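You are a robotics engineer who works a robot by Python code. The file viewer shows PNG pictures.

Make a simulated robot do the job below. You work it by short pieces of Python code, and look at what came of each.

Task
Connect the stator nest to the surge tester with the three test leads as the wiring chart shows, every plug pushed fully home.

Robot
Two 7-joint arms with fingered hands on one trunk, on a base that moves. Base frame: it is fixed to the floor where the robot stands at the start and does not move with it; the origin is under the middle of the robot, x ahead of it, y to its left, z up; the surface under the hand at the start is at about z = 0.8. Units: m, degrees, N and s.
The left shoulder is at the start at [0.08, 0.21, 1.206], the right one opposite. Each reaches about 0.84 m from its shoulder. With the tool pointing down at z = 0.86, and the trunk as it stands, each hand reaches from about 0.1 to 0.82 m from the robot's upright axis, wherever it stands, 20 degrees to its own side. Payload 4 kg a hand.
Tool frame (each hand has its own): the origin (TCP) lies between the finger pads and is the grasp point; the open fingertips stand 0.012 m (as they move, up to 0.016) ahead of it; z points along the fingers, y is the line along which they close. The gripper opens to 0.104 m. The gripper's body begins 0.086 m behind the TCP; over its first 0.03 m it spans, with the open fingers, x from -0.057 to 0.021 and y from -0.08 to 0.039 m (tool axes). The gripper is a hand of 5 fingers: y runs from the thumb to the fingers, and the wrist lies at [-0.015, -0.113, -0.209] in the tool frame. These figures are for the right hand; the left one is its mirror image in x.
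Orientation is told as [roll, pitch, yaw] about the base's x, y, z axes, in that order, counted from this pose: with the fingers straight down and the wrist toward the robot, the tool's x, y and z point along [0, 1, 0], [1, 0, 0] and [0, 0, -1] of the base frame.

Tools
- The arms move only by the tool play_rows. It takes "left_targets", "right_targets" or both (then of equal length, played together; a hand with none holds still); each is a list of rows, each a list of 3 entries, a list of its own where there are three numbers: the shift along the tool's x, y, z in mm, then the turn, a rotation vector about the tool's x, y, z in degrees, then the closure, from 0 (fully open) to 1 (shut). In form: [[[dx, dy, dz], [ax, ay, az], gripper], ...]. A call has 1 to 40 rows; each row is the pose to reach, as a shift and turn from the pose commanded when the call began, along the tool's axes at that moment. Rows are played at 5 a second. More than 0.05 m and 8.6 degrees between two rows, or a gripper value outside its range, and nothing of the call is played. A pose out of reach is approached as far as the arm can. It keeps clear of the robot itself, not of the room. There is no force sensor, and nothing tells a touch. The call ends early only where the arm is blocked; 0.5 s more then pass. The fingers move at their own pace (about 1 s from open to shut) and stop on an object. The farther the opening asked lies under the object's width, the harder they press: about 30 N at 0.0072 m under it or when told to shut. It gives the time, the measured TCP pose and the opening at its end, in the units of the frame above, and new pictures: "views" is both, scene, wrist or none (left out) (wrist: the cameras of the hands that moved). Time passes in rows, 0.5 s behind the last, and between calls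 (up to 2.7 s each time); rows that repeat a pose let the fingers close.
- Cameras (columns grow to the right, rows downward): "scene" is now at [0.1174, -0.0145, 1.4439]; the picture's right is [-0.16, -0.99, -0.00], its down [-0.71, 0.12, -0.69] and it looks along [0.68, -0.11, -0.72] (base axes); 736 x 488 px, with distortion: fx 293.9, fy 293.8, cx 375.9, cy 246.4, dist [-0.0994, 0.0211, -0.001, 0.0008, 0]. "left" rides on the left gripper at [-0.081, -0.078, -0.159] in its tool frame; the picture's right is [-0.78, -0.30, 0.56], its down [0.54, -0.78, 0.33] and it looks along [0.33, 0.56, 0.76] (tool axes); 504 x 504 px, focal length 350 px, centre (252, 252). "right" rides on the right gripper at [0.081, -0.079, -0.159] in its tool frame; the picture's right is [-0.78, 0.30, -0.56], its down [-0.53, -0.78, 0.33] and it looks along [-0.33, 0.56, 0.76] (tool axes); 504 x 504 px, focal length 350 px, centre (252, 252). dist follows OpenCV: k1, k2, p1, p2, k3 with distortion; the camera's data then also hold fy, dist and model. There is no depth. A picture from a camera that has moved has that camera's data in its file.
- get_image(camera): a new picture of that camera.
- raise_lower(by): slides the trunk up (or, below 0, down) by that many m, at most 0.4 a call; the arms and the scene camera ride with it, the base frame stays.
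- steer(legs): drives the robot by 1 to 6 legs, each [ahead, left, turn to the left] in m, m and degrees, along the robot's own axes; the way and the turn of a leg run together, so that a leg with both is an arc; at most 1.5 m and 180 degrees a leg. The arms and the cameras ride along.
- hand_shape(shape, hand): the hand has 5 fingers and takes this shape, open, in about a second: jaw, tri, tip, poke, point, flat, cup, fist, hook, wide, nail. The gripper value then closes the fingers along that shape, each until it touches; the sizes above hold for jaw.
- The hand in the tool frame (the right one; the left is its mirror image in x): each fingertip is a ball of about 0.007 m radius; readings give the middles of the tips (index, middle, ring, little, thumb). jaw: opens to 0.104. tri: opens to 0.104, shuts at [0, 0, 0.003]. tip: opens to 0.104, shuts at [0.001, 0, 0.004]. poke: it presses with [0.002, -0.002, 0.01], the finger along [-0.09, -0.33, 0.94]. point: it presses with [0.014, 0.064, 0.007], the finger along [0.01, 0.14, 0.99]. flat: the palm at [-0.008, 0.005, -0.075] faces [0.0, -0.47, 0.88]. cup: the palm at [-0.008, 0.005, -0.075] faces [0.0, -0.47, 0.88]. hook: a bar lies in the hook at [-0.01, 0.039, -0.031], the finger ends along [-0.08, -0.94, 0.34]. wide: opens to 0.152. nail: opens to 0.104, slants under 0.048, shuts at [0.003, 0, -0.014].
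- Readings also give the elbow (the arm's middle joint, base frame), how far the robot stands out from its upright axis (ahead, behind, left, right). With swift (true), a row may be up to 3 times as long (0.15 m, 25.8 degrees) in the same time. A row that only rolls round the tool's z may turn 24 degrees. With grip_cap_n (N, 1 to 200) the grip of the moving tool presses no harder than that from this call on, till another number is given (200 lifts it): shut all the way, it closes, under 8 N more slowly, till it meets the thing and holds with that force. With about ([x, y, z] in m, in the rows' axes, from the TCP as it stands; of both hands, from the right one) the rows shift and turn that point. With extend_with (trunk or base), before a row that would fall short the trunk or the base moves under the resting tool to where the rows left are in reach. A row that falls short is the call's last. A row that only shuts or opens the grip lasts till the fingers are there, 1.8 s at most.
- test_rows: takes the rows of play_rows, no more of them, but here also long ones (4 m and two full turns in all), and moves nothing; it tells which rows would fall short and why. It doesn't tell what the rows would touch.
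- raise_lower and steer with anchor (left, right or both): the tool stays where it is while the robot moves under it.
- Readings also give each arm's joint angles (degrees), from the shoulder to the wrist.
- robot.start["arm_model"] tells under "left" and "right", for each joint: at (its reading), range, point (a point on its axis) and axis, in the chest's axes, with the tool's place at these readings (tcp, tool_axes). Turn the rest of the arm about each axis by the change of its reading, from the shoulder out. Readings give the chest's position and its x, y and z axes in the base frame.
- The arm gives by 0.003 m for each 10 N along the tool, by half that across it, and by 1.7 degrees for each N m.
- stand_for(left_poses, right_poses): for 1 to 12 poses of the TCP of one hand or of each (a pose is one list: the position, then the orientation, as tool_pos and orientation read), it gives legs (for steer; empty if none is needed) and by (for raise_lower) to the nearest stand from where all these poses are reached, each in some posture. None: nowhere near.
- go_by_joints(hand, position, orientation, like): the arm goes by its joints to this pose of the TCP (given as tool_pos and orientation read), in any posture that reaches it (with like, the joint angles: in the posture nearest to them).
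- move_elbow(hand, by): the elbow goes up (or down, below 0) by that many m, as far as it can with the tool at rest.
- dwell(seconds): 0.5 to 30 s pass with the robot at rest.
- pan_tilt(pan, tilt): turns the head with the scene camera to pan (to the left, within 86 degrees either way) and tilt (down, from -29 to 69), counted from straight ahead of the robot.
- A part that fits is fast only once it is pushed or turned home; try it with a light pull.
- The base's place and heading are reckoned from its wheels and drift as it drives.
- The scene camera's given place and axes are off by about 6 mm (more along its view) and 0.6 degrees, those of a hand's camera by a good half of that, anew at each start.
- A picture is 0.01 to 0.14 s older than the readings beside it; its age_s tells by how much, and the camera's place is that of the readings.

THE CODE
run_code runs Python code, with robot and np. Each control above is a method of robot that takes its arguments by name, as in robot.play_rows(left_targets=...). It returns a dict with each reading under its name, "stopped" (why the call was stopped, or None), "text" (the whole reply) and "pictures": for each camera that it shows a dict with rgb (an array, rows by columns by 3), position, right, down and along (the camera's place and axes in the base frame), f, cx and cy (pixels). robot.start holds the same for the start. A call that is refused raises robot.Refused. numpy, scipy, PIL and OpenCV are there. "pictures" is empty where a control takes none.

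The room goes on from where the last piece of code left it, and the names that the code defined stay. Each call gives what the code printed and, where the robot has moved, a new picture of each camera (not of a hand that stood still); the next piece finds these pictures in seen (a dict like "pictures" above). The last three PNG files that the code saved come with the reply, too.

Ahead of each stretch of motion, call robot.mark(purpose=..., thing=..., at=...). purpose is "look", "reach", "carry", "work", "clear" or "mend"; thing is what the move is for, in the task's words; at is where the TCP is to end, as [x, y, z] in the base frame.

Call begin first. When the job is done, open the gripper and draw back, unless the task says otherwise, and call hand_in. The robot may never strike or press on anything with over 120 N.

Request:
begin()

```text
The code runs in /workdir/runs/start0.
time_s: 0.0
left_tool_pos: [0.4193, 0.0825, 1.2274]
left_orientation: [0.1, 0.2, 0.1]
left_finger_gap: 0.1038
left_shape: jaw
left_fingertips: [[-0.0068, 0.0584, 0.0036], [0.0118, 0.0597, 0.0049], [0.028, 0.0605, 0.0004], [0.0427, 0.0572, -0.0181], [0.0, -0.0594, 0.0021]]
left_joint angles: [28.5, 108.8, -49.6, 103.6, 80.6, -115.4, 70.8]
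left_elbow: [0.3268, 0.363, 1.2884]
right_tool_pos: [0.4964, -0.3236, 1.2162]
right_orientation: [0.0, 0.0, -0.1]
right_finger_gap: 0.1037
right_shape: jaw
right_fingertips: [[0.0065, 0.0577, 0.0027], [-0.0111, 0.0588, 0.0039], [-0.0283, 0.0585, 0.0002], [-0.0425, 0.0563, -0.0187], [0.0007, -0.0587, 0.0023]]
right_joint angles: [49.2, 86.2, -31.0, 90.7, 60.8, -115.4, 19.5]
right_elbow: [0.2654, -0.4436, 1.1685]
trunk travel left (down, up): [-0.581, 0.259]
robot x, y, heading: [0.0022, -0.005, 0.0]
stands out: [0.573, 0.27, 0.433, 0.516]
chest position: [0.0026, -0.0011, 1.2049]
chest axes: [[1.0, 0.0, -0.0027], [0.0, 1.0, 0.0006], [0.0027, -0.0006, 1.0]]
head pan, tilt: [-9.3, 46.0]
at 0 s; pictures: scene, right, left
```

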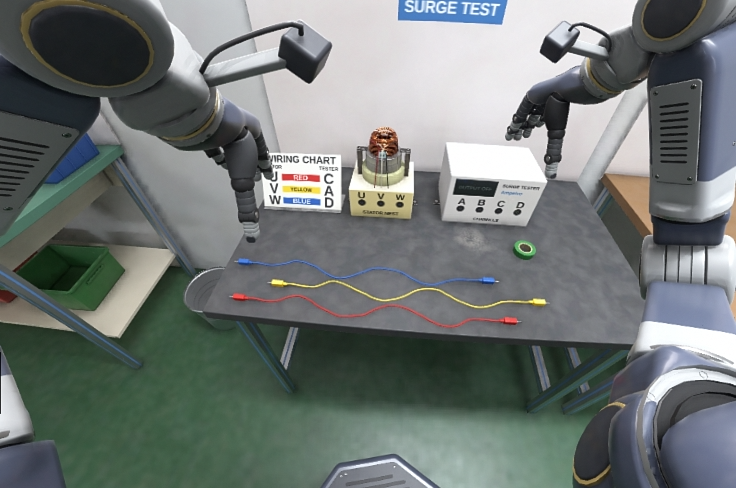

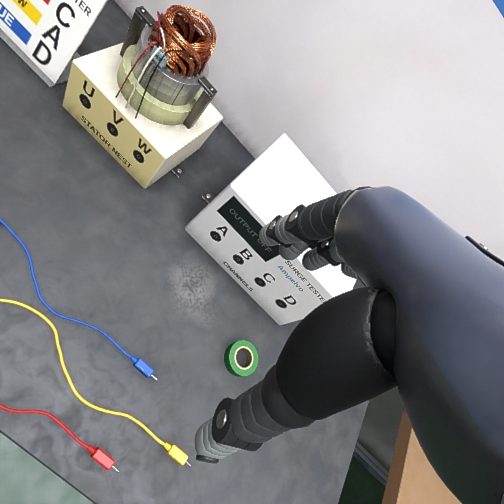

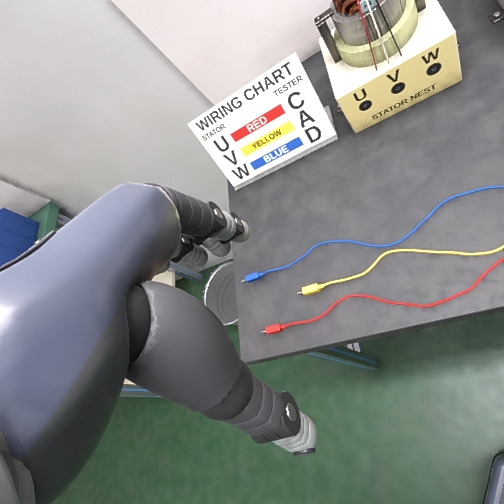

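```python
import numpy as np, cv2, json
from PIL import Image
S=robot.start
print(S.keys())
for k,v in S['pictures'].items():
    print(k,{a:(b if a!='rgb' else b.shape) for a,b in v.items()})
print(json.dumps(S['arm_model'],default=lambda o:np.array(o).tolist()))
def crop(pic,x0,y0,x1,y1,s,name):
    im=Image.fromarray(pic['rgb'].astype(np.uint8)).crop((x0,y0,x1,y1)).resize((int((x1-x0)*s),int((y1-y0)*s)),Image.LANCZOS)
    im.save(name)
P0=S['pictures']
crop(P0['scene'],200,110,600,360,3.5,'a.png')
crop(P0['right'],0,0,504,504,2.5,'b.png')
crop(P0['left'],0,0,504,504,2.5,'c.png')
```

```text
dict_keys(['stopped', 'text', 'time_s', 'left_tool_pos', 'left_orientation', 'left_finger_gap', 'left_shape', 'left_fingertips', 'left_joint angles', 'left_elbow', 'right_tool_pos', 'right_orientation', 'right_finger_gap', 'right_shape', 'right_fingertips', 'right_joint angles', 'right_elbow', 'trunk travel left (down, up)', 'robot x, y, heading', 'stands out', 'chest position', 'chest axes', 'head pan, tilt', 'pictures', 'arm_model'])
scene {'position': array([ 0.1174, -0.0145,  1.4439]), 'right': array([-1.608e-01, -9.870e-01, -2.000e-04]), 'down': array([-0.7114,  0.116 , -0.6932]), 'along': array([ 0.6842, -0.1113, -0.7207]), 'f': 293.9, 'cx': 375.9, 'cy': 246.4, 'fy': 293.8, 'dist': array([-0.0994,  0.0211, -0.001 ,  0.0008,  0.    ]), 'model': 'radial', 'age_s': 0.055, 'rgb': (488, 736, 3)}
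right {'position': array([ 0.4184, -0.2414,  1.3755]), 'right': array([ 0.2963, -0.7755,  0.5575]), 'down': array([-0.7772, -0.535 , -0.3313]), 'along': array([ 0.5552, -0.3351, -0.7612]), 'f': 349.5, 'cx': 252.0, 'cy': 252.0, 'age_s': 0.028, 'rgb': (504, 504, 3)}
left {'position': array([0.3421, 0.0019, 1.3835]), 'right': array([-0.296 , -0.7765, -0.5563]), 'down': array([-0.7785,  0.5335, -0.3305]), 'along': array([ 0.5534,  0.3353, -0.7625]), 'f': 349.5, 'cx': 252.0, 'cy': 252.0, 'age_s': 0.032, 'rgb': (504, 504, 3)}
{"left": {"at": [28.52, 108.76, -49.58, 103.6, 80.57, -115.4, 70.85], "range": [[-107.0, 107.0], [-66.0, 124.0], [-147.0, 147.0], [2.0, 147.0], [-164.0, 164.0], [-115.0, 115.0], [-172.0, 172.0]], "point": [[0.0766, 0.2108, 0.0702], [0.0768, 0.2107, 0.0002], [0.1516, 0.2515, 0.0293], [0.3225, 0.3618, 0.0849], [0.3034, 0.2747, 0.1258], [0.299, 0.1007, 0.2322], [0.3413, 0.1007, 0.1764]], "axis": [[-0.0027, 0.0006, 1.0], [0.4775, -0.8786, 0.0018], [-0.8311, -0.4523, -0.3236], [0.5266, -0.4532, -0.7192], [0.0218, 0.853, -0.5215], [-0.7521, -0.3297, -0.5707], [-0.6044, -0.0003, 0.7967]], "slides": [false, false, false, false, false, false, false], "tcp": [0.4131, 0.0857, 0.0234], "tool_axes": [[-0.0015, 1.0, -0.0008], [1.0, 0.0015, 0.0032], [0.0032, -0.0008, -1.0]]}, "right": {"at": [49.24, 86.15, -31.02, 90.67, 60.76, -115.41, 19.51], "range": [[-107.0, 107.0], [-66.0, 124.0], [-147.0, 147.0], [2.0, 147.0], [-164.0, 164.0], [-115.0, 115.0], [-172.0, 172.0]], "point": [[0.0766, -0.2092, 0.0704], [0.0768, -0.2093, 0.0004], [0.1354, -0.2773, -0.0054], [0.2637, -0.4419, -0.0362], [0.2907, -0.3978, 0.0472], [0.3759, -0.3361, 0.222], [0.4183, -0.3362, 0.1663]], "axis": [[0.0027, -0.0006, -1.0], [-0.7575, -0.6529, -0.0016], [0.6516, -0.7558, -0.0649], [-0.628, -0.5854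, 0.5128], [0.4178, 0.3023, 0.8568], [0.2661, -0.9424, 0.2027], [0.6054, -0.0003, -0.796]], "slides": [false, false, false, false, false, false, false], "tcp": [0.4903, -0.3212, 0.0132], "tool_axes": [[-0.0003, 1.0, -0.0006], [1.0, 0.0003, 0.0044], [0.0044, -0.0006, -1.0]]}}
at 0 s; pictures: a.png, b.png, c.png
```

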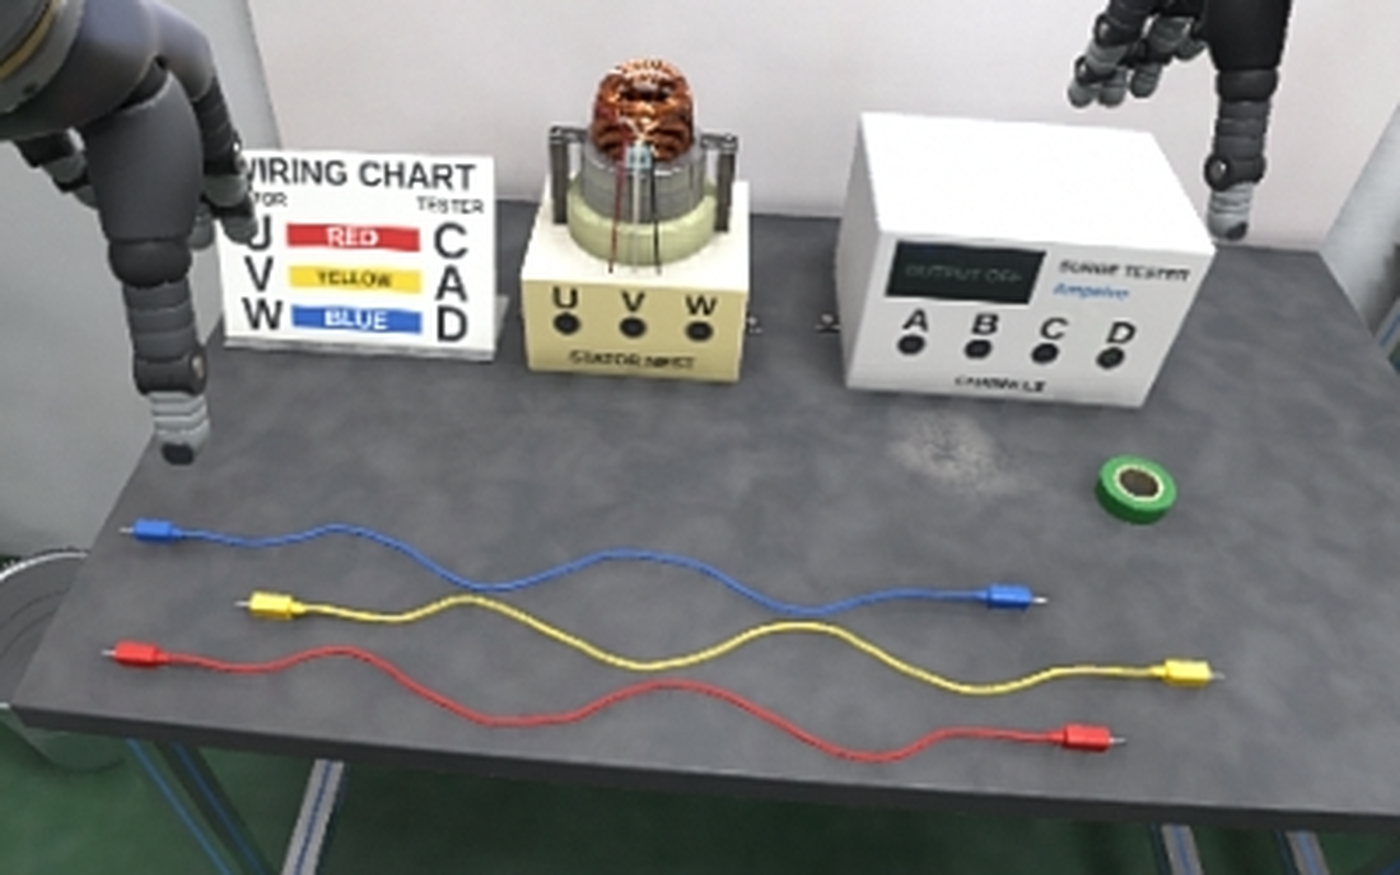

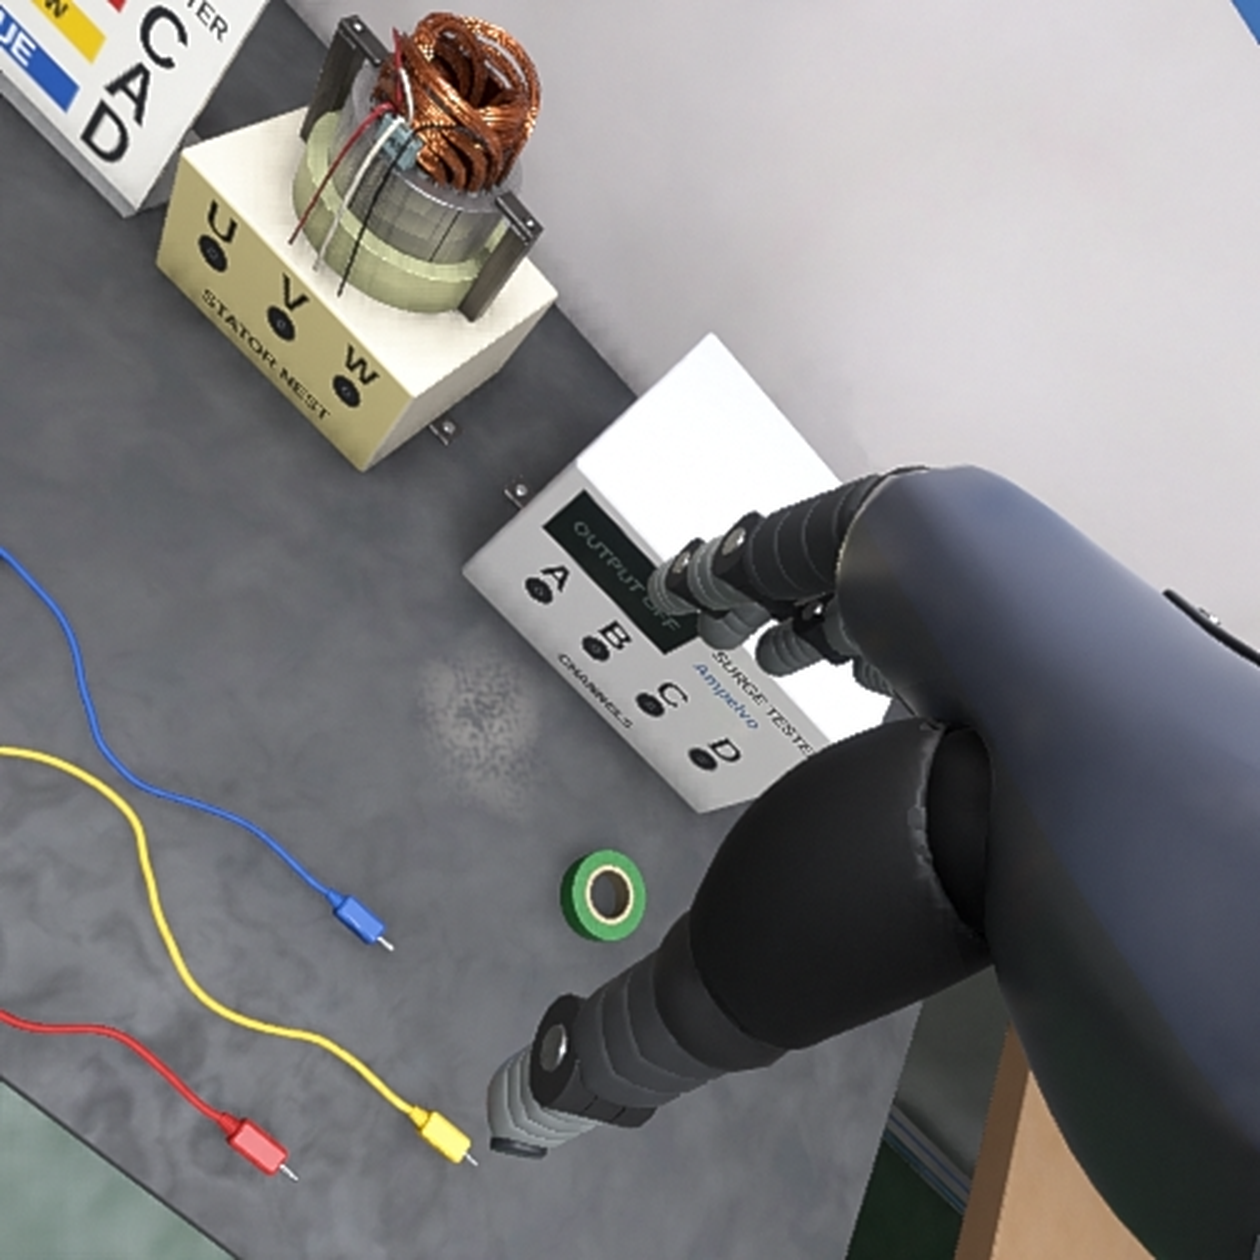

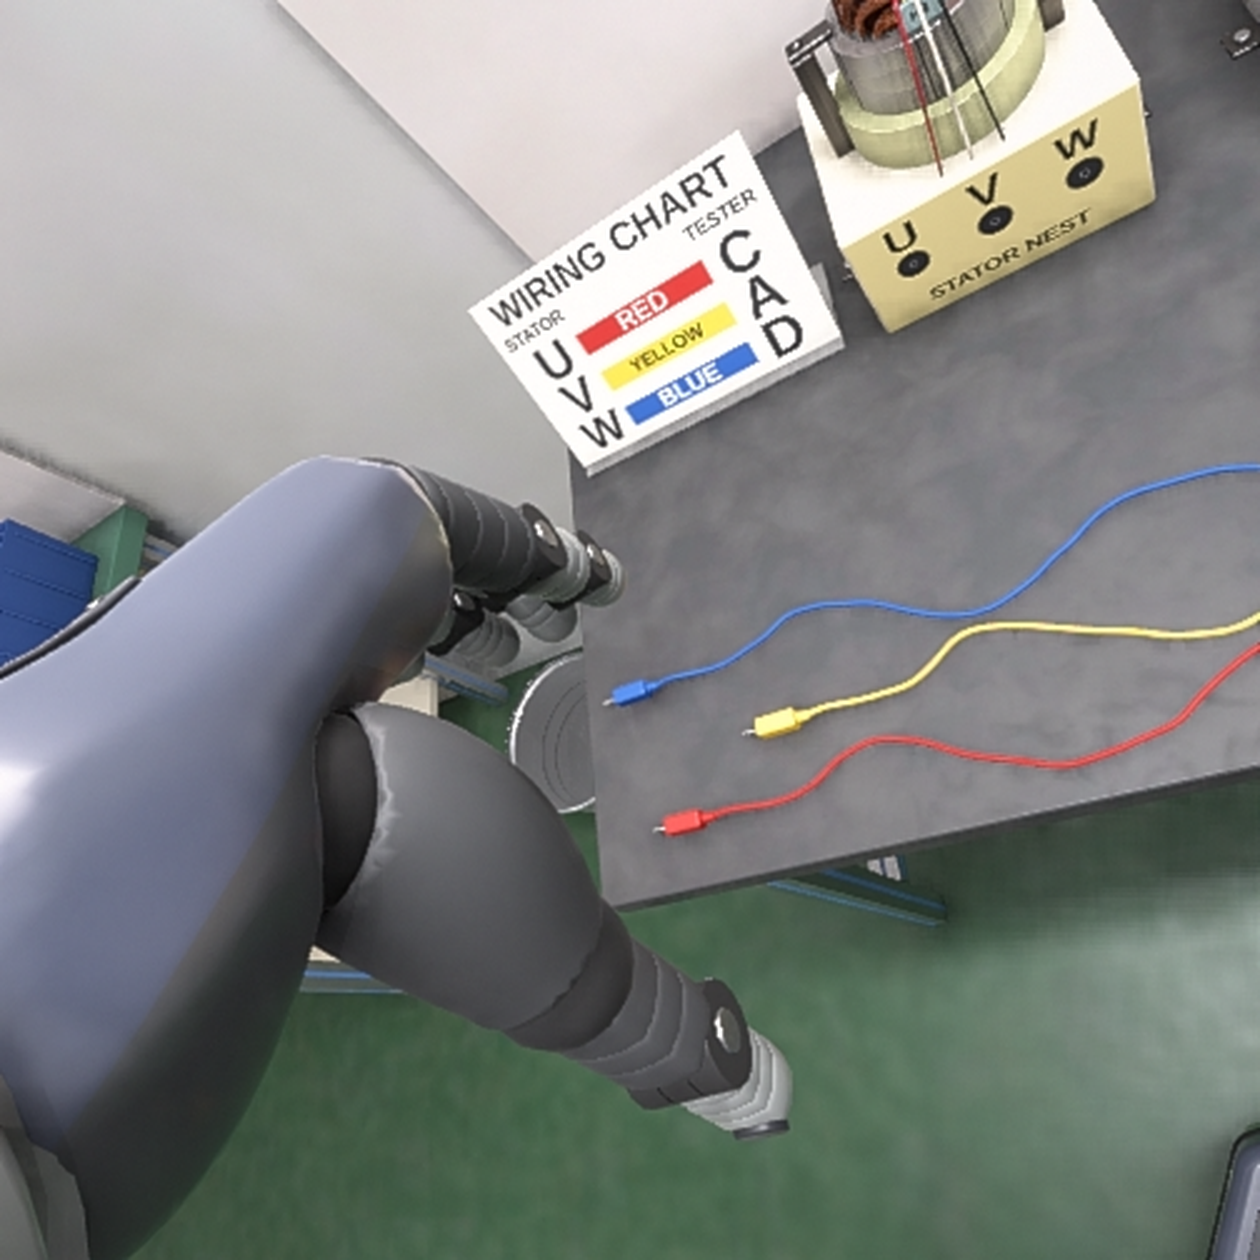

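```python
from scipy.spatial.transform import Rotation as Rot
from scipy.optimize import least_squares
def ray(pic,u,v):
    fx=pic['f'];fy=pic.get('fy',fx)
    if 'dist' in pic and pic['dist'] is not None:
        K=np.array([[fx,0,pic['cx']],[0,fy,pic['cy']],[0,0,1.]])
        p=cv2.undistortPointsIter(np.array([[[u,v]]],float),K,np.array(pic['dist'],float),None,None,(3,100,1e-9))[0,0]
    else: p=np.array([(u-pic['cx'])/fx,(v-pic['cy'])/fy])
    d=np.array(pic['along'])+p[0]*np.array(pic['right'])+p[1]*np.array(pic['down'])
    return np.array(pic['position'],float),d/np.linalg.norm(d)
def proj(pic,X):
    X=np.array(X,float)-pic['position']
    z=X@pic['along'];x=X@pic['right']/z;y=X@pic['down']/z
    if 'dist' in pic and pic['dist'] is not None:
        k1,k2,p1,p2,k3=pic['dist'];r2=x*x+y*y;c=1+k1*r2+k2*r2**2+k3*r2**3
        x,y=x*c+2*p1*x*y+p2*(r2+2*x*x),y*c+p1*(r2+2*y*y)+2*p2*x*y
    return np.array([pic['cx']+pic['f']*x,pic['cy']+pic.get('fy',pic['f'])*y]).T
def tri(obs):
    A=np.zeros((3,3));b=np.zeros(3);rs=[]
    for pic,u,v in obs:
        o,d=ray(pic,u,v);M=np.eye(3)-np.outer(d,d);A+=M;b+=M@o;rs.append((o,M))
    X=np.linalg.solve(A,b)
    return X,[round(np.linalg.norm(M@(X-o))*1000,1) for o,M in rs]
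def onz(pic,u,v,z):
    o,d=ray(pic,u,v);return o+d*(z-o[2])/d[2]
# coordinates: continuous (pixel edge origin) -> assume centre convention u=x/s-0.5
def sc(x,y): return (P0['scene'],200+x/3.5-.5,110+y/3.5-.5)
def rc(x,y): return (P0['right'],x/2.5-.5,y/2.5-.5)
def lc(x,y): return (P0['left'],x/2.5-.5,y/2.5-.5)
F={'U':[sc(567,323),rc(212,254),lc(913,264)],'V':[sc(633,327),rc(281,324),lc(994,219)],'W':[sc(699,331),rc(346,391),lc(1084,172)],
'A':[sc(911,344),rc(539,590)],'B':[sc(978,349),rc(596,648)],'C':[sc(1045,353),rc(650,704)],'D':[sc(1110,357),rc(704,758)],
'nest_bl':[sc(528,370),rc(157,262),lc(889,332)],'nest_br':[sc(739,381),rc(364,471),lc(1155,201)],'nest_tl':[sc(521,277),rc(183,151),lc(842,247)],'nest_tr':[sc(749,288),rc(415,396),lc(1140,79)],
'test_bl':[sc(847,387),rc(463,571)],'test_br':[sc(1142,406),rc(701,812)],'test_tl':[sc(879,231),rc(579,465)],
'blueL':[sc(153,530),lc(630,693)],'yelL':[sc(271,604),lc(774,724)],'redL':[sc(136,654),lc(683,823)],
'blueLtip':[sc(121,530),lc(603,704)],'yelLtip':[sc(237,604),lc(743,734)],'redLtip':[sc(104,653),lc(653,831)],
'blueR':[sc(1010,597),rc(359,920)],'yelR':[sc(1188,673),rc(446,1138)],'redR':[sc(1087,738),rc(258,1148)],
'blueRtip':[sc(1047,601),rc(392,948)],'yelRtip':[sc(1224,677),rc(477,1164)],'redRtip':[sc(1125,742),rc(297,1178)],
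'tape':[sc(1139,481),rc(609,894)]}
T={}
for k,o in F.items():
    X,r=tri(o);T[k]=X;print(k,X.round(4),r)
```

```text
U [ 0.8391 -0.0882  0.8811] [np.float64(6.4), np.float64(3.8), np.float64(4.7)]
V [ 0.826  -0.1447  0.8804] [np.float64(5.7), np.float64(3.7), np.float64(4.2)]
W [ 0.8105 -0.2007  0.8812] [np.float64(5.5), np.float64(3.3), np.float64(4.4)]
A [ 0.7569 -0.3763  0.8927] [np.float64(2.7), np.float64(2.7)]
B [ 0.743  -0.432   0.8922] [np.float64(2.0), np.float64(2.0)]
C [ 0.7262 -0.4853  0.8954] [np.float64(1.3), np.float64(1.3)]
D [ 0.7133 -0.5409  0.8949] [np.float64(1.4), np.float64(1.4)]
nest_bl [ 0.852  -0.052   0.8231] [np.float64(5.3), np.float64(2.8), np.float64(3.9)]
nest_br [ 0.8035 -0.2387  0.8241] [np.float64(5.6), np.float64(2.6), np.float64(6.0)]
nest_tl [ 0.8525 -0.0524  0.9251] [np.float64(6.6), np.float64(3.0), np.float64(5.1)]
nest_tr [ 0.8012 -0.2384  0.9288] [np.float64(6.0), np.float64(2.8), np.float64(5.6)]
test_bl [ 0.7742 -0.3344  0.8341] [np.float64(3.3), np.float64(3.3)]
test_br [ 0.7029 -0.5862  0.8416] [np.float64(0.4), np.float64(0.4)]
test_tl [ 0.779  -0.3367  0.9941] [np.float64(3.5), np.float64(3.5)]
blueL [0.6772 0.255  0.8572] [np.float64(2.1), np.float64(2.1)]
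yelL [0.5938 0.1604 0.8543] [np.float64(0.6), np.float64(0.6)]
redL [0.5677 0.2547 0.8481] [np.float64(1.9), np.float64(1.9)]
blueLtip [0.6855 0.2827 0.8525] [np.float64(2.1), np.float64(2.1)]
yelLtip [0.6027 0.1867 0.8477] [np.float64(1.3), np.float64(1.3)]
redLtip [0.5761 0.2814 0.8428] [np.float64(1.4), np.float64(1.4)]
blueR [ 0.5256 -0.38    0.8358] [np.float64(1.3), np.float64(1.3)]
yelR [ 0.4403 -0.4836  0.8326] [np.float64(1.6), np.float64(1.6)]
redR [ 0.4052 -0.3855  0.8323] [np.float64(1.6), np.float64(1.6)]
blueRtip [ 0.5195 -0.4073  0.8331] [np.float64(0.3), np.float64(0.3)]
yelRtip [ 0.4338 -0.51    0.8298] [np.float64(1.0), np.float64(1.0)]
redRtip [ 0.3988 -0.4124  0.8293] [np.float64(1.7), np.float64(1.7)]
tape [ 0.6054 -0.5238  0.8552] [np.float64(0.8), np.float64(0.8)]
at 0 s; pictures: none, as the robot has not moved
```

```python
def tile(items,name,s=10,r=22,cols=3):
    ims=[]
    for pic,u,v in items:
        u=int(round(u));v=int(round(v))
        im=Image.fromarray(pic['rgb'].astype(np.uint8)).crop((u-r,v-r,u+r,v+r)).resize((2*r*s,2*r*s),Image.BICUBIC)
        ims.append(im)
    rows=(len(ims)+cols-1)//cols
    W=Image.new('RGB',(cols*2*r*s,rows*2*r*s))
    for i,im in enumerate(ims): W.paste(im,((i%cols)*2*r*s,(i//cols)*2*r*s))
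    W.save(name)
tile([rc(359,920),rc(446,1138),rc(258,1148),lc(630,693),lc(774,724),lc(683,823),lc(1084,172),rc(346,391),rc(539,590)],'a.png')
help(robot.play_rows)
print([m for m in dir(robot) if not m.startswith('_')])
```

```text
Help on function call in module __main__:

call(**given)

['Refused', 'start']
at 0 s; pictures: a.png
```

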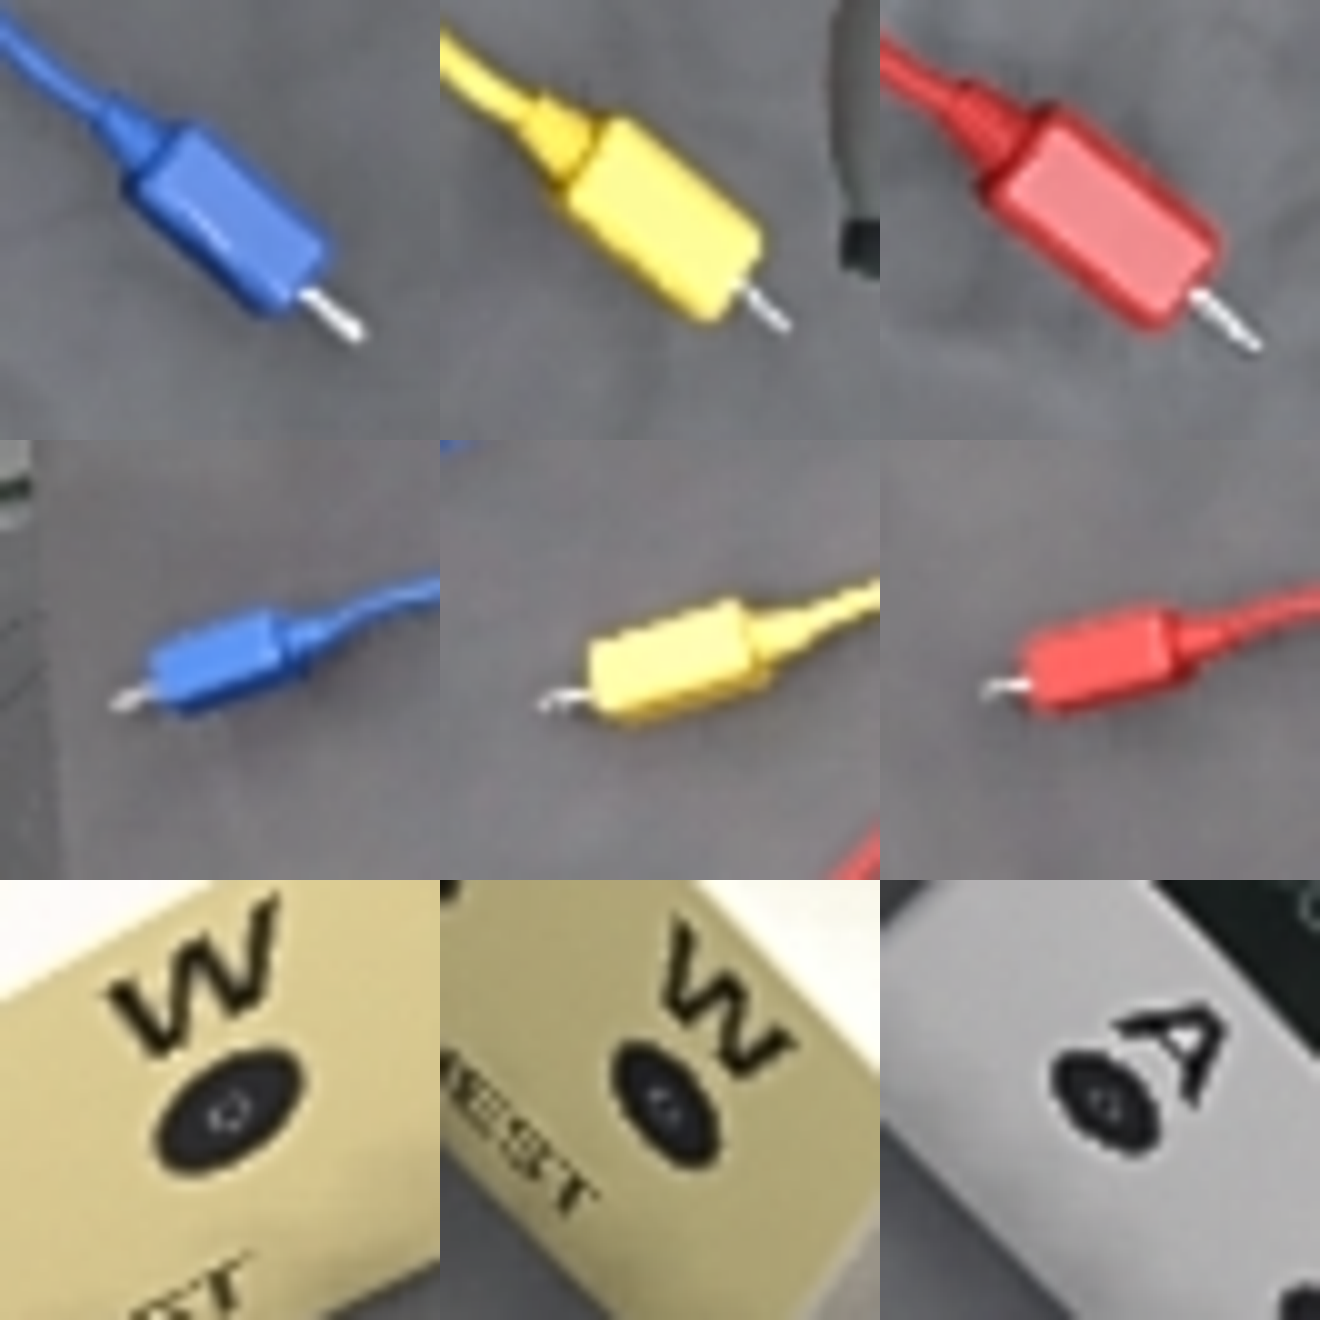

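```python
def sc(x,y): return ('scene',200+x/3.5,110+y/3.5)
def rc(x,y): return ('right',x/2.5,y/2.5)
def lc(x,y): return ('left',x/2.5,y/2.5)
F={'U':[sc(567,323),rc(212,254),lc(913,264)],'V':[sc(633,327),rc(281,324),lc(994,219)],'W':[sc(699,331),rc(346,391),lc(1084,172)],
'A':[sc(911,344),rc(539,590)],'B':[sc(978,349),rc(596,648)],'C':[sc(1045,353),rc(650,704)],'D':[sc(1110,357),rc(704,758)],
'nest_bl':[sc(528,370),rc(157,262),lc(889,332)],'nest_br':[sc(739,381),rc(364,471),lc(1155,201)],'nest_tl':[sc(521,277),rc(183,151),lc(842,247)],'nest_tr':[sc(749,288),rc(415,396),lc(1140,79)],
'nest_trb':[sc(749,183),rc(557,294)],
'test_bl':[sc(847,387),rc(463,571)],'test_br':[sc(1142,406),rc(701,812)],'test_tl':[sc(879,231),rc(579,465)],'test_tlb':[sc(862,114),rc(711,332)],
'chart_br':[sc(494,360),rc(128,217),lc(845,348)],'chart_tr':[sc(494,157),lc(738,130)],'chart_bl':[sc(224,346),lc(588,475)],
'bolt':[sc(827,319),rc(520,491),lc(1243,38)],
'blueL':[sc(153,530),lc(630,693)],'yelL':[sc(271,604),lc(774,724)],'redL':[sc(136,654),lc(683,823)],
'blueLtip':[sc(121,530),lc(603,704)],'yelLtip':[sc(237,604),lc(743,734)],'redLtip':[sc(104,653),lc(653,831)],
'blueR':[sc(1010,597),rc(359,920)],'yelR':[sc(1188,673),rc(446,1138)],'redR':[sc(1087,738),rc(258,1148)],
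'blueRtip':[sc(1047,601),rc(392,948)],'yelRtip':[sc(1224,677),rc(477,1164)],'redRtip':[sc(1125,742),rc(297,1178)],
'tcorner':[sc(10,706),lc(607,906)],
'tape':[sc(1139,481),rc(609,894)]}
def corr(pic,c):
    # c: shift (m) in camera axes, rotation vector (rad) in camera axes
    R=np.array([pic['right'],pic['down'],pic['along']]).T
    U_,_,Vt=np.linalg.svd(R);R=U_@Vt
    R2=R@Rot.from_rotvec(c[3:6]).as_matrix()
    q=dict(pic);q['position']=np.array(pic['position'])+R@c[:3];q['right'],q['down'],q['along']=R2.T
    return q
names=list(F);cams=['scene','right','left']
X0=np.array([tri([(P0[c],u,v) for c,u,v in F[k]])[0] for k in names])
def res(p):
    C={c:corr(P0[c],p[6*i:6*i+6]) for i,c in enumerate(cams)}
    X=dict(zip(names,p[18:].reshape(-1,3)));r=[]
    for k in names:
        for c,u,v in F[k]: r+=list((proj(C[c],X[k])-[u,v])/0.5)
    r+=list(p[0:3]/[.004,.004,.006])+list(p[3:6]/np.radians(.4))
    for i in (1,2): r+=list(p[6*i:6*i+3]/.0025)+list(p[6*i+3:6*i+6]/np.radians(.3))
    def same(ks,ax,s):
        z=np.array([X[k][ax] for k in ks]);return list((z-z.mean())/s)
    r+=same(['U','V','W'],2,.0002)+same(list('ABCD'),2,.0002)+same(['nest_bl','nest_br','test_bl','test_br','tcorner','chart_br','chart_bl'],2,.001)
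    r+=same(['blueL','yelL','redL','blueR','yelR','redR'],2,.001)+same([k+'tip' for k in['blueL','yelL','redL','blueR','yelR','redR']],2,.0005)
    r+=same(['nest_tl','nest_tr','nest_trb'],2,.0005)+same(['test_tl','test_tlb'],2,.0005)
    for a,b in(('nest_tl','nest_bl'),('nest_tr','nest_br'),('test_tl','test_bl')): r+=list((X[a]-X[b])[:2]/.0005)
    r+=list((X['U']+X['W']-2*X['V'])/.0002)+list((X['A']+X['C']-2*X['B'])/.0002)+list((X['B']+X['D']-2*X['C'])/.0002)
    return np.array(r)
s=least_squares(res,np.r_[np.zeros(18),X0.ravel()],loss='soft_l1',x_scale=.001)
print(s.cost,np.abs(s.fun).max())
CAL={c:s.x[6*i:6*i+6] for i,c in enumerate(cams)}
for c in cams: print(c,(CAL[c][:3]*1000).round(1),np.degrees(CAL[c][3:]).round(2))
T=dict(zip(names,s.x[18:].reshape(-1,3)))
for k in names: print(k,T[k].round(4))
for a,b in(('U','W'),('A','D'),('nest_bl','nest_br'),('test_bl','test_br'),('U','D')):
    d=T[a]-T[b];print(a,b,np.linalg.norm(d).round(4),np.degrees(np.arctan2(-d[0],d[1])).round(2))
```

```text
16.800791821307975 1.9213477319061667
scene [-0.3 -0.9 -0.1] [-0.75  0.05 -0.08]
right [-1.   0.1  2.2] [-0.1   0.1   0.01]
left [-0.5  0.  -2.3] [ 0.01 -0.01 -0.07]
U [ 0.851  -0.0896  0.8627]
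V [ 0.8366 -0.1475  0.8627]
W [ 0.8221 -0.2054  0.8627]
A [ 0.775  -0.3892  0.8618]
B [ 0.7605 -0.4475  0.8618]
C [ 0.746  -0.5058  0.8618]
D [ 0.7314 -0.5641  0.8618]
nest_bl [ 0.8636 -0.0528  0.8037]
nest_br [ 0.8147 -0.2442  0.8034]
nest_tl [ 0.8635 -0.0529  0.9094]
nest_tr [ 0.8146 -0.2443  0.9096]
nest_trb [ 0.9839 -0.2876  0.9095]
test_bl [ 0.7906 -0.3448  0.8032]
test_br [ 0.7218 -0.6135  0.8034]
test_tl [ 0.7907 -0.3448  0.9759]
test_tlb [ 0.9836 -0.393   0.9759]
chart_br [ 0.8816 -0.0198  0.8033]
chart_tr [ 0.9562 -0.0404  0.9757]
chart_bl [0.9481 0.2413 0.8034]
bolt [ 0.8849 -0.3536  0.8081]
blueL [0.703  0.2734 0.8135]
yelL [0.612  0.1714 0.8135]
redL [0.5805 0.2689 0.8135]
blueLtip [0.7109 0.3025 0.8097]
yelLtip [0.6196 0.1982 0.8097]
redLtip [0.5883 0.2964 0.8097]
blueR [ 0.5288 -0.3888  0.8134]
yelR [ 0.44   -0.4947  0.8133]
redR [ 0.404  -0.3934  0.8135]
blueRtip [ 0.523  -0.4168  0.8097]
yelRtip [ 0.4336 -0.5221  0.8097]
redRtip [ 0.3973 -0.4213  0.8097]
tcorner [0.5559 0.3606 0.8032]
tape [ 0.6142 -0.5415  0.8273]
U W 0.1194 -13.98
A D 0.1802 -13.99
nest_bl nest_br 0.1976 -14.34
test_bl test_br 0.2774 -14.37
U D 0.4893 -14.14
at 0 s; pictures: none, as the robot has not moved
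```

```python
AM=S['arm_model']
def fk(h,q):
    m=AM[h];R=np.eye(3);t=np.zeros(3);pts=[]
    for i in range(7):
        a=np.array(m['axis'][i]);a=a/np.linalg.norm(a);p=np.array(m['point'][i])
        pts.append(R@p+t)
        Ri=Rot.from_rotvec(a*np.radians(q[i]-m['at'][i])).as_matrix()
        t=R@(p-Ri@p)+t;R=R@Ri
    return R@np.array(m['tcp'])+t,R@np.array(m['tool_axes']).T,pts
R0=np.array([[0,1,0],[1,0,0],[0,0,-1.]]).T
def R_of(o): return Rot.from_euler('xyz',o,degrees=True).as_matrix()@R0
def o_of(R): return Rot.from_matrix(R@R0.T).as_euler('xyz',degrees=True)
def Rz(a): return Rot.from_euler('z',a,degrees=True).as_matrix()
def grasp_R(h,yaw,th):
    # pin direction yaw (deg), index side leading, hand leaning back by th
    f=Rz(yaw)@[1,0,0];up=np.array([0,0,1.]);c,s_=np.cos(np.radians(th)),np.sin(np.radians(th))
    z=s_*f-c*up;xi=c*f+s_*up
    x=xi if h=='right' else -xi
    return np.array([x,np.cross(z,x),z]).T
def ik(h,p,R,q0,w=0.002):
    rg=np.array(AM[h]['range'])
    def f(q):
        a,B,_=fk(h,q);return np.r_[(a-p)*10,Rot.from_matrix(B@R.T).as_rotvec()*3,w*np.radians(q-q0)]
    s=least_squares(f,np.clip(q0,rg[:,0]+1,rg[:,1]-1),bounds=(rg[:,0],rg[:,1]))
    return s.x,np.linalg.norm(s.fun[:6])
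def path_ik(h,poses,base,zc,q):
    out=[]
    for nm,p,yaw in poses:
        pc=Rz(-base[2])@(np.array(p)-[base[0],base[1],zc]);Rc=Rz(-base[2])@grasp_R(h,yaw,25)
        a,B,_=fk(h,q);rv=Rot.from_matrix(Rc@B.T).as_rotvec()
        for u in np.linspace(0,1,7)[1:]:
            q,e=ik(h,a+(pc-a)*u,Rot.from_rotvec(rv*u).as_matrix()@B,q)
        print(h,nm,q.round(0),round(e,3),'elbow',(fk(h,q)[2][3]+[0,0,zc]).round(2))
    return q
# bench frame (n,t,z)
L=[('blueL',[.615,.437,.81],90),('W',[.827,.001,.862],0),('yelL',[.552,.316,.81],90),('V',[.827,.061,.862],0),('redL',[.497,.40,.81],90),('U',[.827,.121,.862],0)]
Rr=[('blueR',[.608,-.248,.81],-90),('D',[.827,-.369,.862],0),('yelR',[.548,-.372,.81],-90),('A',[.827,-.188,.862],0),('redR',[.488,-.286,.81],-90),('C',[.827,-.309,.862],0)]
print('cross');path_ik('right',L,(.15,.33,0),1.205,np.array(AM['right']['at']));path_ik('left',Rr,(.15,-.45,0),1.205,np.array(AM['left']['at']))
print('same');path_ik('left',[('pre',[.7,.2,.95],0)]+L,(.16,-.03,0),1.205,np.array(AM['left']['at']));path_ik('right',[('pre',[.7,-.3,.95],0)]+Rr,(.16,-.03,0),1.205,np.array(AM['right']['at']))
RB=Rz(-14.1)
def PO(h,L): return [list(RB@np.array(p))+list(o_of(RB@grasp_R(h,y,25))) for _,p,y in L]
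for kw in (dict(right_poses=PO('right',L)),dict(left_poses=PO('left',Rr)),dict(left_poses=PO('left',L),right_poses=PO('right',Rr))):
    print(robot.stand_for(**json.loads(json.dumps(kw)))['text'])
```

```text
cross
right blueL [ 12.  29. -71.  87.   4. -60.  74.] 0.0 elbow [ 0.21 -0.26  0.94]
right W [ 19.  52. -43.  51. -10. -82. 114.] 0.0 elbow [ 0.29 -0.3   1.01]
right yelL [ 37. -13. -52. 109.   3. -60.  18.] 0.0 elbow [ 0.   -0.17  0.92]
right V [  9.  51. -36.  50. -16. -86. 116.] 0.0 elbow [ 0.29 -0.26  1.  ]
right redL [ 12. -11. -53. 109. -17. -59.  48.] 0.0 elbow [ 0.   -0.21  0.91]
right U [ -1.  52. -31.  47. -19. -88. 120.] 0.0 elbow [ 0.3  -0.22  1.01]
left blueR [  84.   50. -109.  100.   51.  -39.   32.] 0.0 elbow [0.08 0.45 1.02]
left D [-15.  66. -55.  25.   6. -89. 138.] 0.0 elbow [0.34 0.15 1.07]
left yelR [  65.   58. -126.  113.    9.  -44.   93.] 0.0 elbow [0.17 0.45 1.05]
left A [ 18.  63. -75.  50.  16. -86. 132.] 0.0 elbow [0.32 0.31 1.07]
left redR [  83.   73. -142.  120.   -4.  -28.  103.] 0.0 elbow [0.1  0.5  1.13]
left C [ -1.  67. -75.  38.  21. -89. 140.] 0.0 elbow [0.35 0.23 1.08]
same
left pre [  34.   72.  -88.   94.   32. -113.  149.] 0.0 elbow [0.3  0.38 1.11]
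left blueL [  18.   49.   -1.   37.  -33. -115.  165.] 0.0 elbow [0.28 0.28 0.99]
left W [-30.  68.  -8.  13. -36. -85. 136.] 0.0 elbow [0.31 0.08 1.07]
left yelL [ -27.   41.   58.   67.  -71. -115.  155.] 0.0 elbow [0.24 0.11 0.97]
left V [-35.  60.  35.  33. -73. -80. 121.] 0.0 elbow [0.28 0.06 1.04]
left redL [ -21.   35.   62.   77.  -73. -108.  141.] 0.0 elbow [0.22 0.14 0.95]
left U [-33.  55.  37.  44. -71. -77. 111.] 0.0 elbow [0.27 0.07 1.02]
right pre [  31.   44.  -56.   96.   -9. -115.  113.] 0.0 elbow [ 0.24 -0.33  0.98]
right blueR [ -37.   60.   80.   50.  -90. -110.  172.] 0.105 elbow [ 0.27 -0.04  1.05]
right D [-25.  58.  67.  55. -81. -55.  84.] 0.0 elbow [ 0.3  -0.09  1.04]
right yelR [ -34.   52.   83.   68.  -92. -102.  153.] 0.0 elbow [ 0.26 -0.06  1.02]
right A [-40.  61.  63.  45. -92. -68. 109.] 0.0 elbow [ 0.26 -0.03  1.05]
right redR [ -58.   50.   92.   82.  -88. -107.  157.] 0.0 elbow [ 0.18 -0.    1.01]
right C [-31.  59.  67.  54. -86. -58.  92.] 0.0 elbow [ 0.28 -0.06  1.04]
legs: [[0.3, 0.075, 0.0]]
by: 0.0
legs: [[0.3, -0.45, 0.0]]
by: 0.0
legs: [[0.3, -0.15, 0.0]]
by: 0.0
at 0 s; pictures: scene
```

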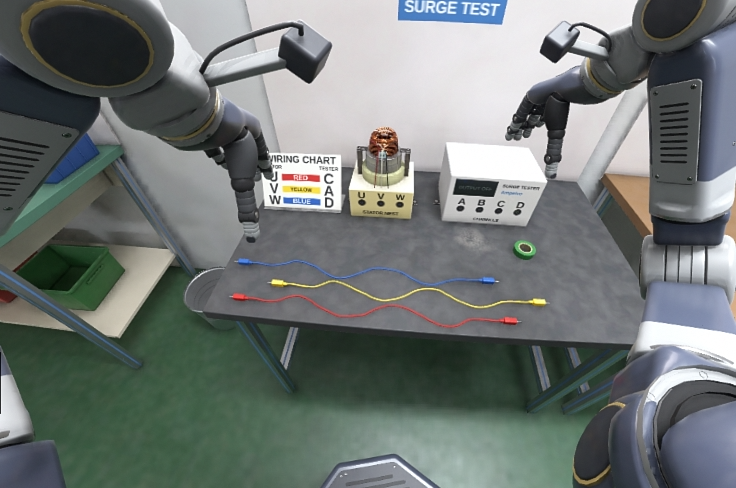

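```python
Cs=corr(P0['scene'],CAL['scene'])
for nm,u,v,z in [('leg FL',292,390,0),('leg FR',528,411,0),('bench2 leg',565,412,0),('shelf leg',140,365,0),('bin',222,325,0),('bin top',210,292,.3),('base front',375,455,.25),('table BR',578,181,.803),('table R',640,290,.803),('table front',630,343,.803),('shelf corner',122,147,.9),('shelf low',175,250,.2),('bench2 corner',603,176,.8),('bench2 edge',645,240,.8)]:
    X=onz(Cs,u,v,z);print(nm,X.round(2),(RB.T@X).round(2))
crop(P0['scene'],0,0,736,488,2,'a.png')
```

```text
leg FL [0.6  0.31 0.  ] [0.51 0.44 0.  ]
leg FR [ 0.32 -0.76  0.  ] [ 0.49 -0.65  0.  ]
bench2 leg [ 0.28 -0.93  0.  ] [ 0.5  -0.83  0.  ]
shelf leg [0.82 1.11 0.  ] [0.52 1.27 0.  ]
bin [1.  0.7 0. ] [0.8  0.93 0.  ]
bin top [1.01 0.65 0.3 ] [0.82 0.87 0.3 ]
base front [ 0.25 -0.03  0.25] [0.25 0.03 0.25]
table BR [ 0.94 -0.97  0.8 ] [ 1.15 -0.72  0.8 ]
table R [ 0.43 -0.82  0.8 ] [ 0.61 -0.69  0.8 ]
table front [ 0.29 -0.67  0.8 ] [ 0.45 -0.58  0.8 ]
shelf corner [1.35 0.86 0.9 ] [1.1  1.17 0.9 ]
shelf low [1.43 0.99 0.2 ] [1.15 1.31 0.2 ]
bench2 corner [ 0.96 -1.12  0.8 ] [ 1.2  -0.85  0.8 ]
bench2 edge [ 0.6 -1.   0.8] [ 0.82 -0.82  0.8 ]
at 0 s; pictures: a.png
```

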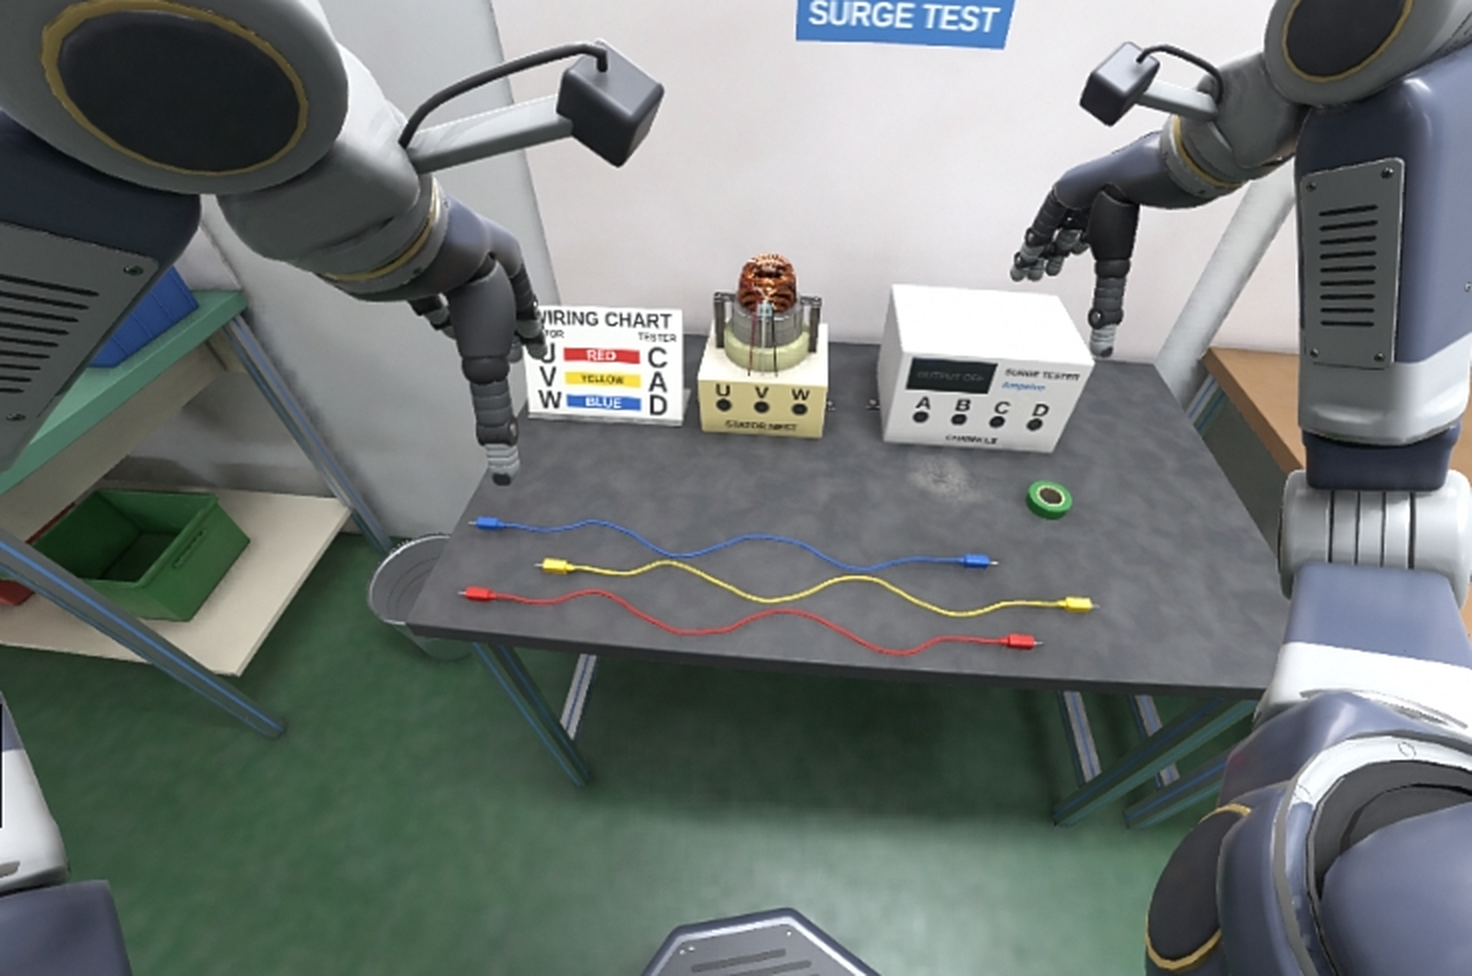

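```python
LOG=[]
def rec(r,tag):
    LOG.append((tag,r));global last;last=r
    return r
def show(r,hs=('left','right')):
    print('t',r['time_s'],'stopped',r['stopped'],'base',r.get('robot x, y, heading'))
    for h in hs:
        if h+'_tool_pos' not in r: continue
        p=np.array(r[h+'_tool_pos']);R=R_of(r[h+'_orientation'])
        print(h,p,'bench',(RB.T@p).round(4),r[h+'_orientation'],'gap',r[h+'_finger_gap'],'q',r[h+'_joint angles'],'elb',r[h+'_elbow'])
        print('   tips',r[h+'_fingertips'])
        if h in r['pictures']:
            c=r['pictures'][h];print('   cam in tool',(R.T@(c['position']-p)).round(4),(R.T@c['along']).round(4),(R.T@c['right']).round(4))
rec(S,'start');show(S)
tgt=RB@[.16,.30,0];psi=-14.1
d=Rz(-psi/2)@tgt/np.sinc(psi/360)
print(d)
robot.mark(purpose='reach',thing='blue test lead, stator end plug',at=[0.703,0.273,0.812])
r=rec(robot.steer(legs=[[float(d[0]),float(d[1]),psi]]),'steer1');show(r)
r=rec(robot.hand_shape(shape='tip',hand='right'),'shape');show(r);print(r['text'])
```

```text
t 0.0 stopped None base [0.0022, -0.005, 0.0]
left [0.4193 0.0825 1.2274] bench [0.3866 0.1822 1.2274] [0.1, 0.2, 0.1] gap 0.1038 q [28.5, 108.8, -49.6, 103.6, 80.6, -115.4, 70.8] elb [0.3268, 0.363, 1.2884]
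   tips [[-0.0068, 0.0584, 0.0036], [0.0118, 0.0597, 0.0049], [0.028, 0.0605, 0.0004], [0.0427, 0.0572, -0.0181], [0.0, -0.0594, 0.0021]]
   cam in tool [-0.0802 -0.0779 -0.156 ] [0.333  0.5566 0.7611] [-0.777  -0.2954  0.556 ]
right [ 0.4964 -0.3236  1.2162] bench [ 0.5603 -0.1929  1.2162] [0.0, 0.0, -0.1] gap 0.1037 q [49.2, 86.2, -31.0, 90.7, 60.8, -115.4, 19.5] elb [0.2654, -0.4436, 1.1685]
   tips [[0.0065, 0.0577, 0.0027], [-0.0111, 0.0588, 0.0039], [-0.0283, 0.0585, 0.0002], [-0.0425, 0.0563, -0.0187], [0.0007, -0.0587, 0.0023]]
   cam in tool [ 0.0821 -0.0781 -0.1593] [-0.3341  0.5558  0.7612] [-0.775   0.2977 -0.5575]
[0.19610542 0.27879713 0.        ]
t 2.8 stopped None base [0.2245, 0.2511, -13.2]
left [0.6558 0.2385 1.227 ] bench [0.5779 0.3911 1.227 ] [0.0, 0.1, -13.3] gap 0.1038 q [28.5, 108.8, -49.6, 103.5, 80.6, -115.4, 70.8] elb [0.6279, 0.5334, 1.2895]
   tips [[-0.0068, 0.0584, 0.0036], [0.0118, 0.0597, 0.0049], [0.028, 0.0605, 0.0004], [0.0427, 0.0572, -0.0181], [0.0, -0.0594, 0.0021]]
right [ 0.6361 -0.1742  1.2151] bench [ 0.6594 -0.014   1.2151] [0.1, 0.1, -13.3] gap 0.1037 q [49.2, 86.1, -31.0, 90.6, 60.8, -115.4, 19.5] elb [0.3839, -0.2379, 1.1695]
   tips [[0.0065, 0.0577, 0.0027], [-0.0111, 0.0588, 0.0039], [-0.0283, 0.0585, 0.0002], [-0.0425, 0.0563, -0.0187], [0.0007, -0.0587, 0.0023]]
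t 3.7 stopped None base [0.2245, 0.2511, -13.3]
left [0.6556 0.2382 1.2272] bench [0.5778 0.3907 1.2272] [0.1, 0.1, -13.3] gap 0.1038 q [28.5, 108.8, -49.6, 103.5, 80.6, -115.4, 70.8] elb [0.6279, 0.5334, 1.2895]
   tips [[-0.0068, 0.0584, 0.0036], [0.0118, 0.0597, 0.0049], [0.028, 0.0605, 0.0004], [0.0427, 0.0572, -0.0181], [0.0, -0.0594, 0.0021]]
right [ 0.6357 -0.1746  1.2152] bench [ 0.6591 -0.0145  1.2152] [0.1, 0.1, -13.4] gap 0.1036 q [49.3, 86.1, -31.0, 90.7, 60.7, -115.4, 19.5] elb [0.3849, -0.2405, 1.17]
   tips [[0.0009, 0.0581, 0.0026], [-0.0092, -0.0045, -0.0456], [-0.0252, -0.0068, -0.0511], [-0.0365, -0.0091, -0.0571], [0.0007, -0.0587, 0.0023]]
time_s: 3.7
left_tool_pos: [0.6556, 0.2382, 1.2272]
left_orientation: [0.1, 0.1, -13.3]
left_finger_gap: 0.1038
left_shape: jaw
left_fingertips: [[-0.0068, 0.0584, 0.0036], [0.0118, 0.0597, 0.0049], [0.028, 0.0605, 0.0004], [0.0427, 0.0572, -0.0181], [0.0, -0.0594, 0.0021]]
left_joint angles: [28.5, 108.8, -49.6, 103.5, 80.6, -115.4, 70.8]
left_elbow: [0.6279, 0.5334, 1.2895]
right_tool_pos: [0.6357, -0.1746, 1.2152]
right_orientation: [0.1, 0.1, -13.4]
right_finger_gap: 0.1036
right_shape: tip
right_fingertips: [[0.0009, 0.0581, 0.0026], [-0.0092, -0.0045, -0.0456], [-0.0252, -0.0068, -0.0511], [-0.0365, -0.0091, -0.0571], [0.0007, -0.0587, 0.0023]]
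right_joint angles: [49.3, 86.1, -31.0, 90.7, 60.7, -115.4, 19.5]
right_elbow: [0.3849, -0.2405, 1.17]
trunk travel left (down, up): [-0.581, 0.259]
robot x, y, heading: [0.2245, 0.2511, -13.3]
stands out: [0.564, 0.27, 0.433, 0.516]
chest position: [0.2305, 0.2514, 1.2048]
chest axes: [[0.9729, -0.231, -0.0026], [0.231, 0.973, 0.0006], [0.0024, -0.0012, 1.0]]
head pan, tilt: [-9.3, 46.0]
at 4 s; pictures: scene, right, left
```

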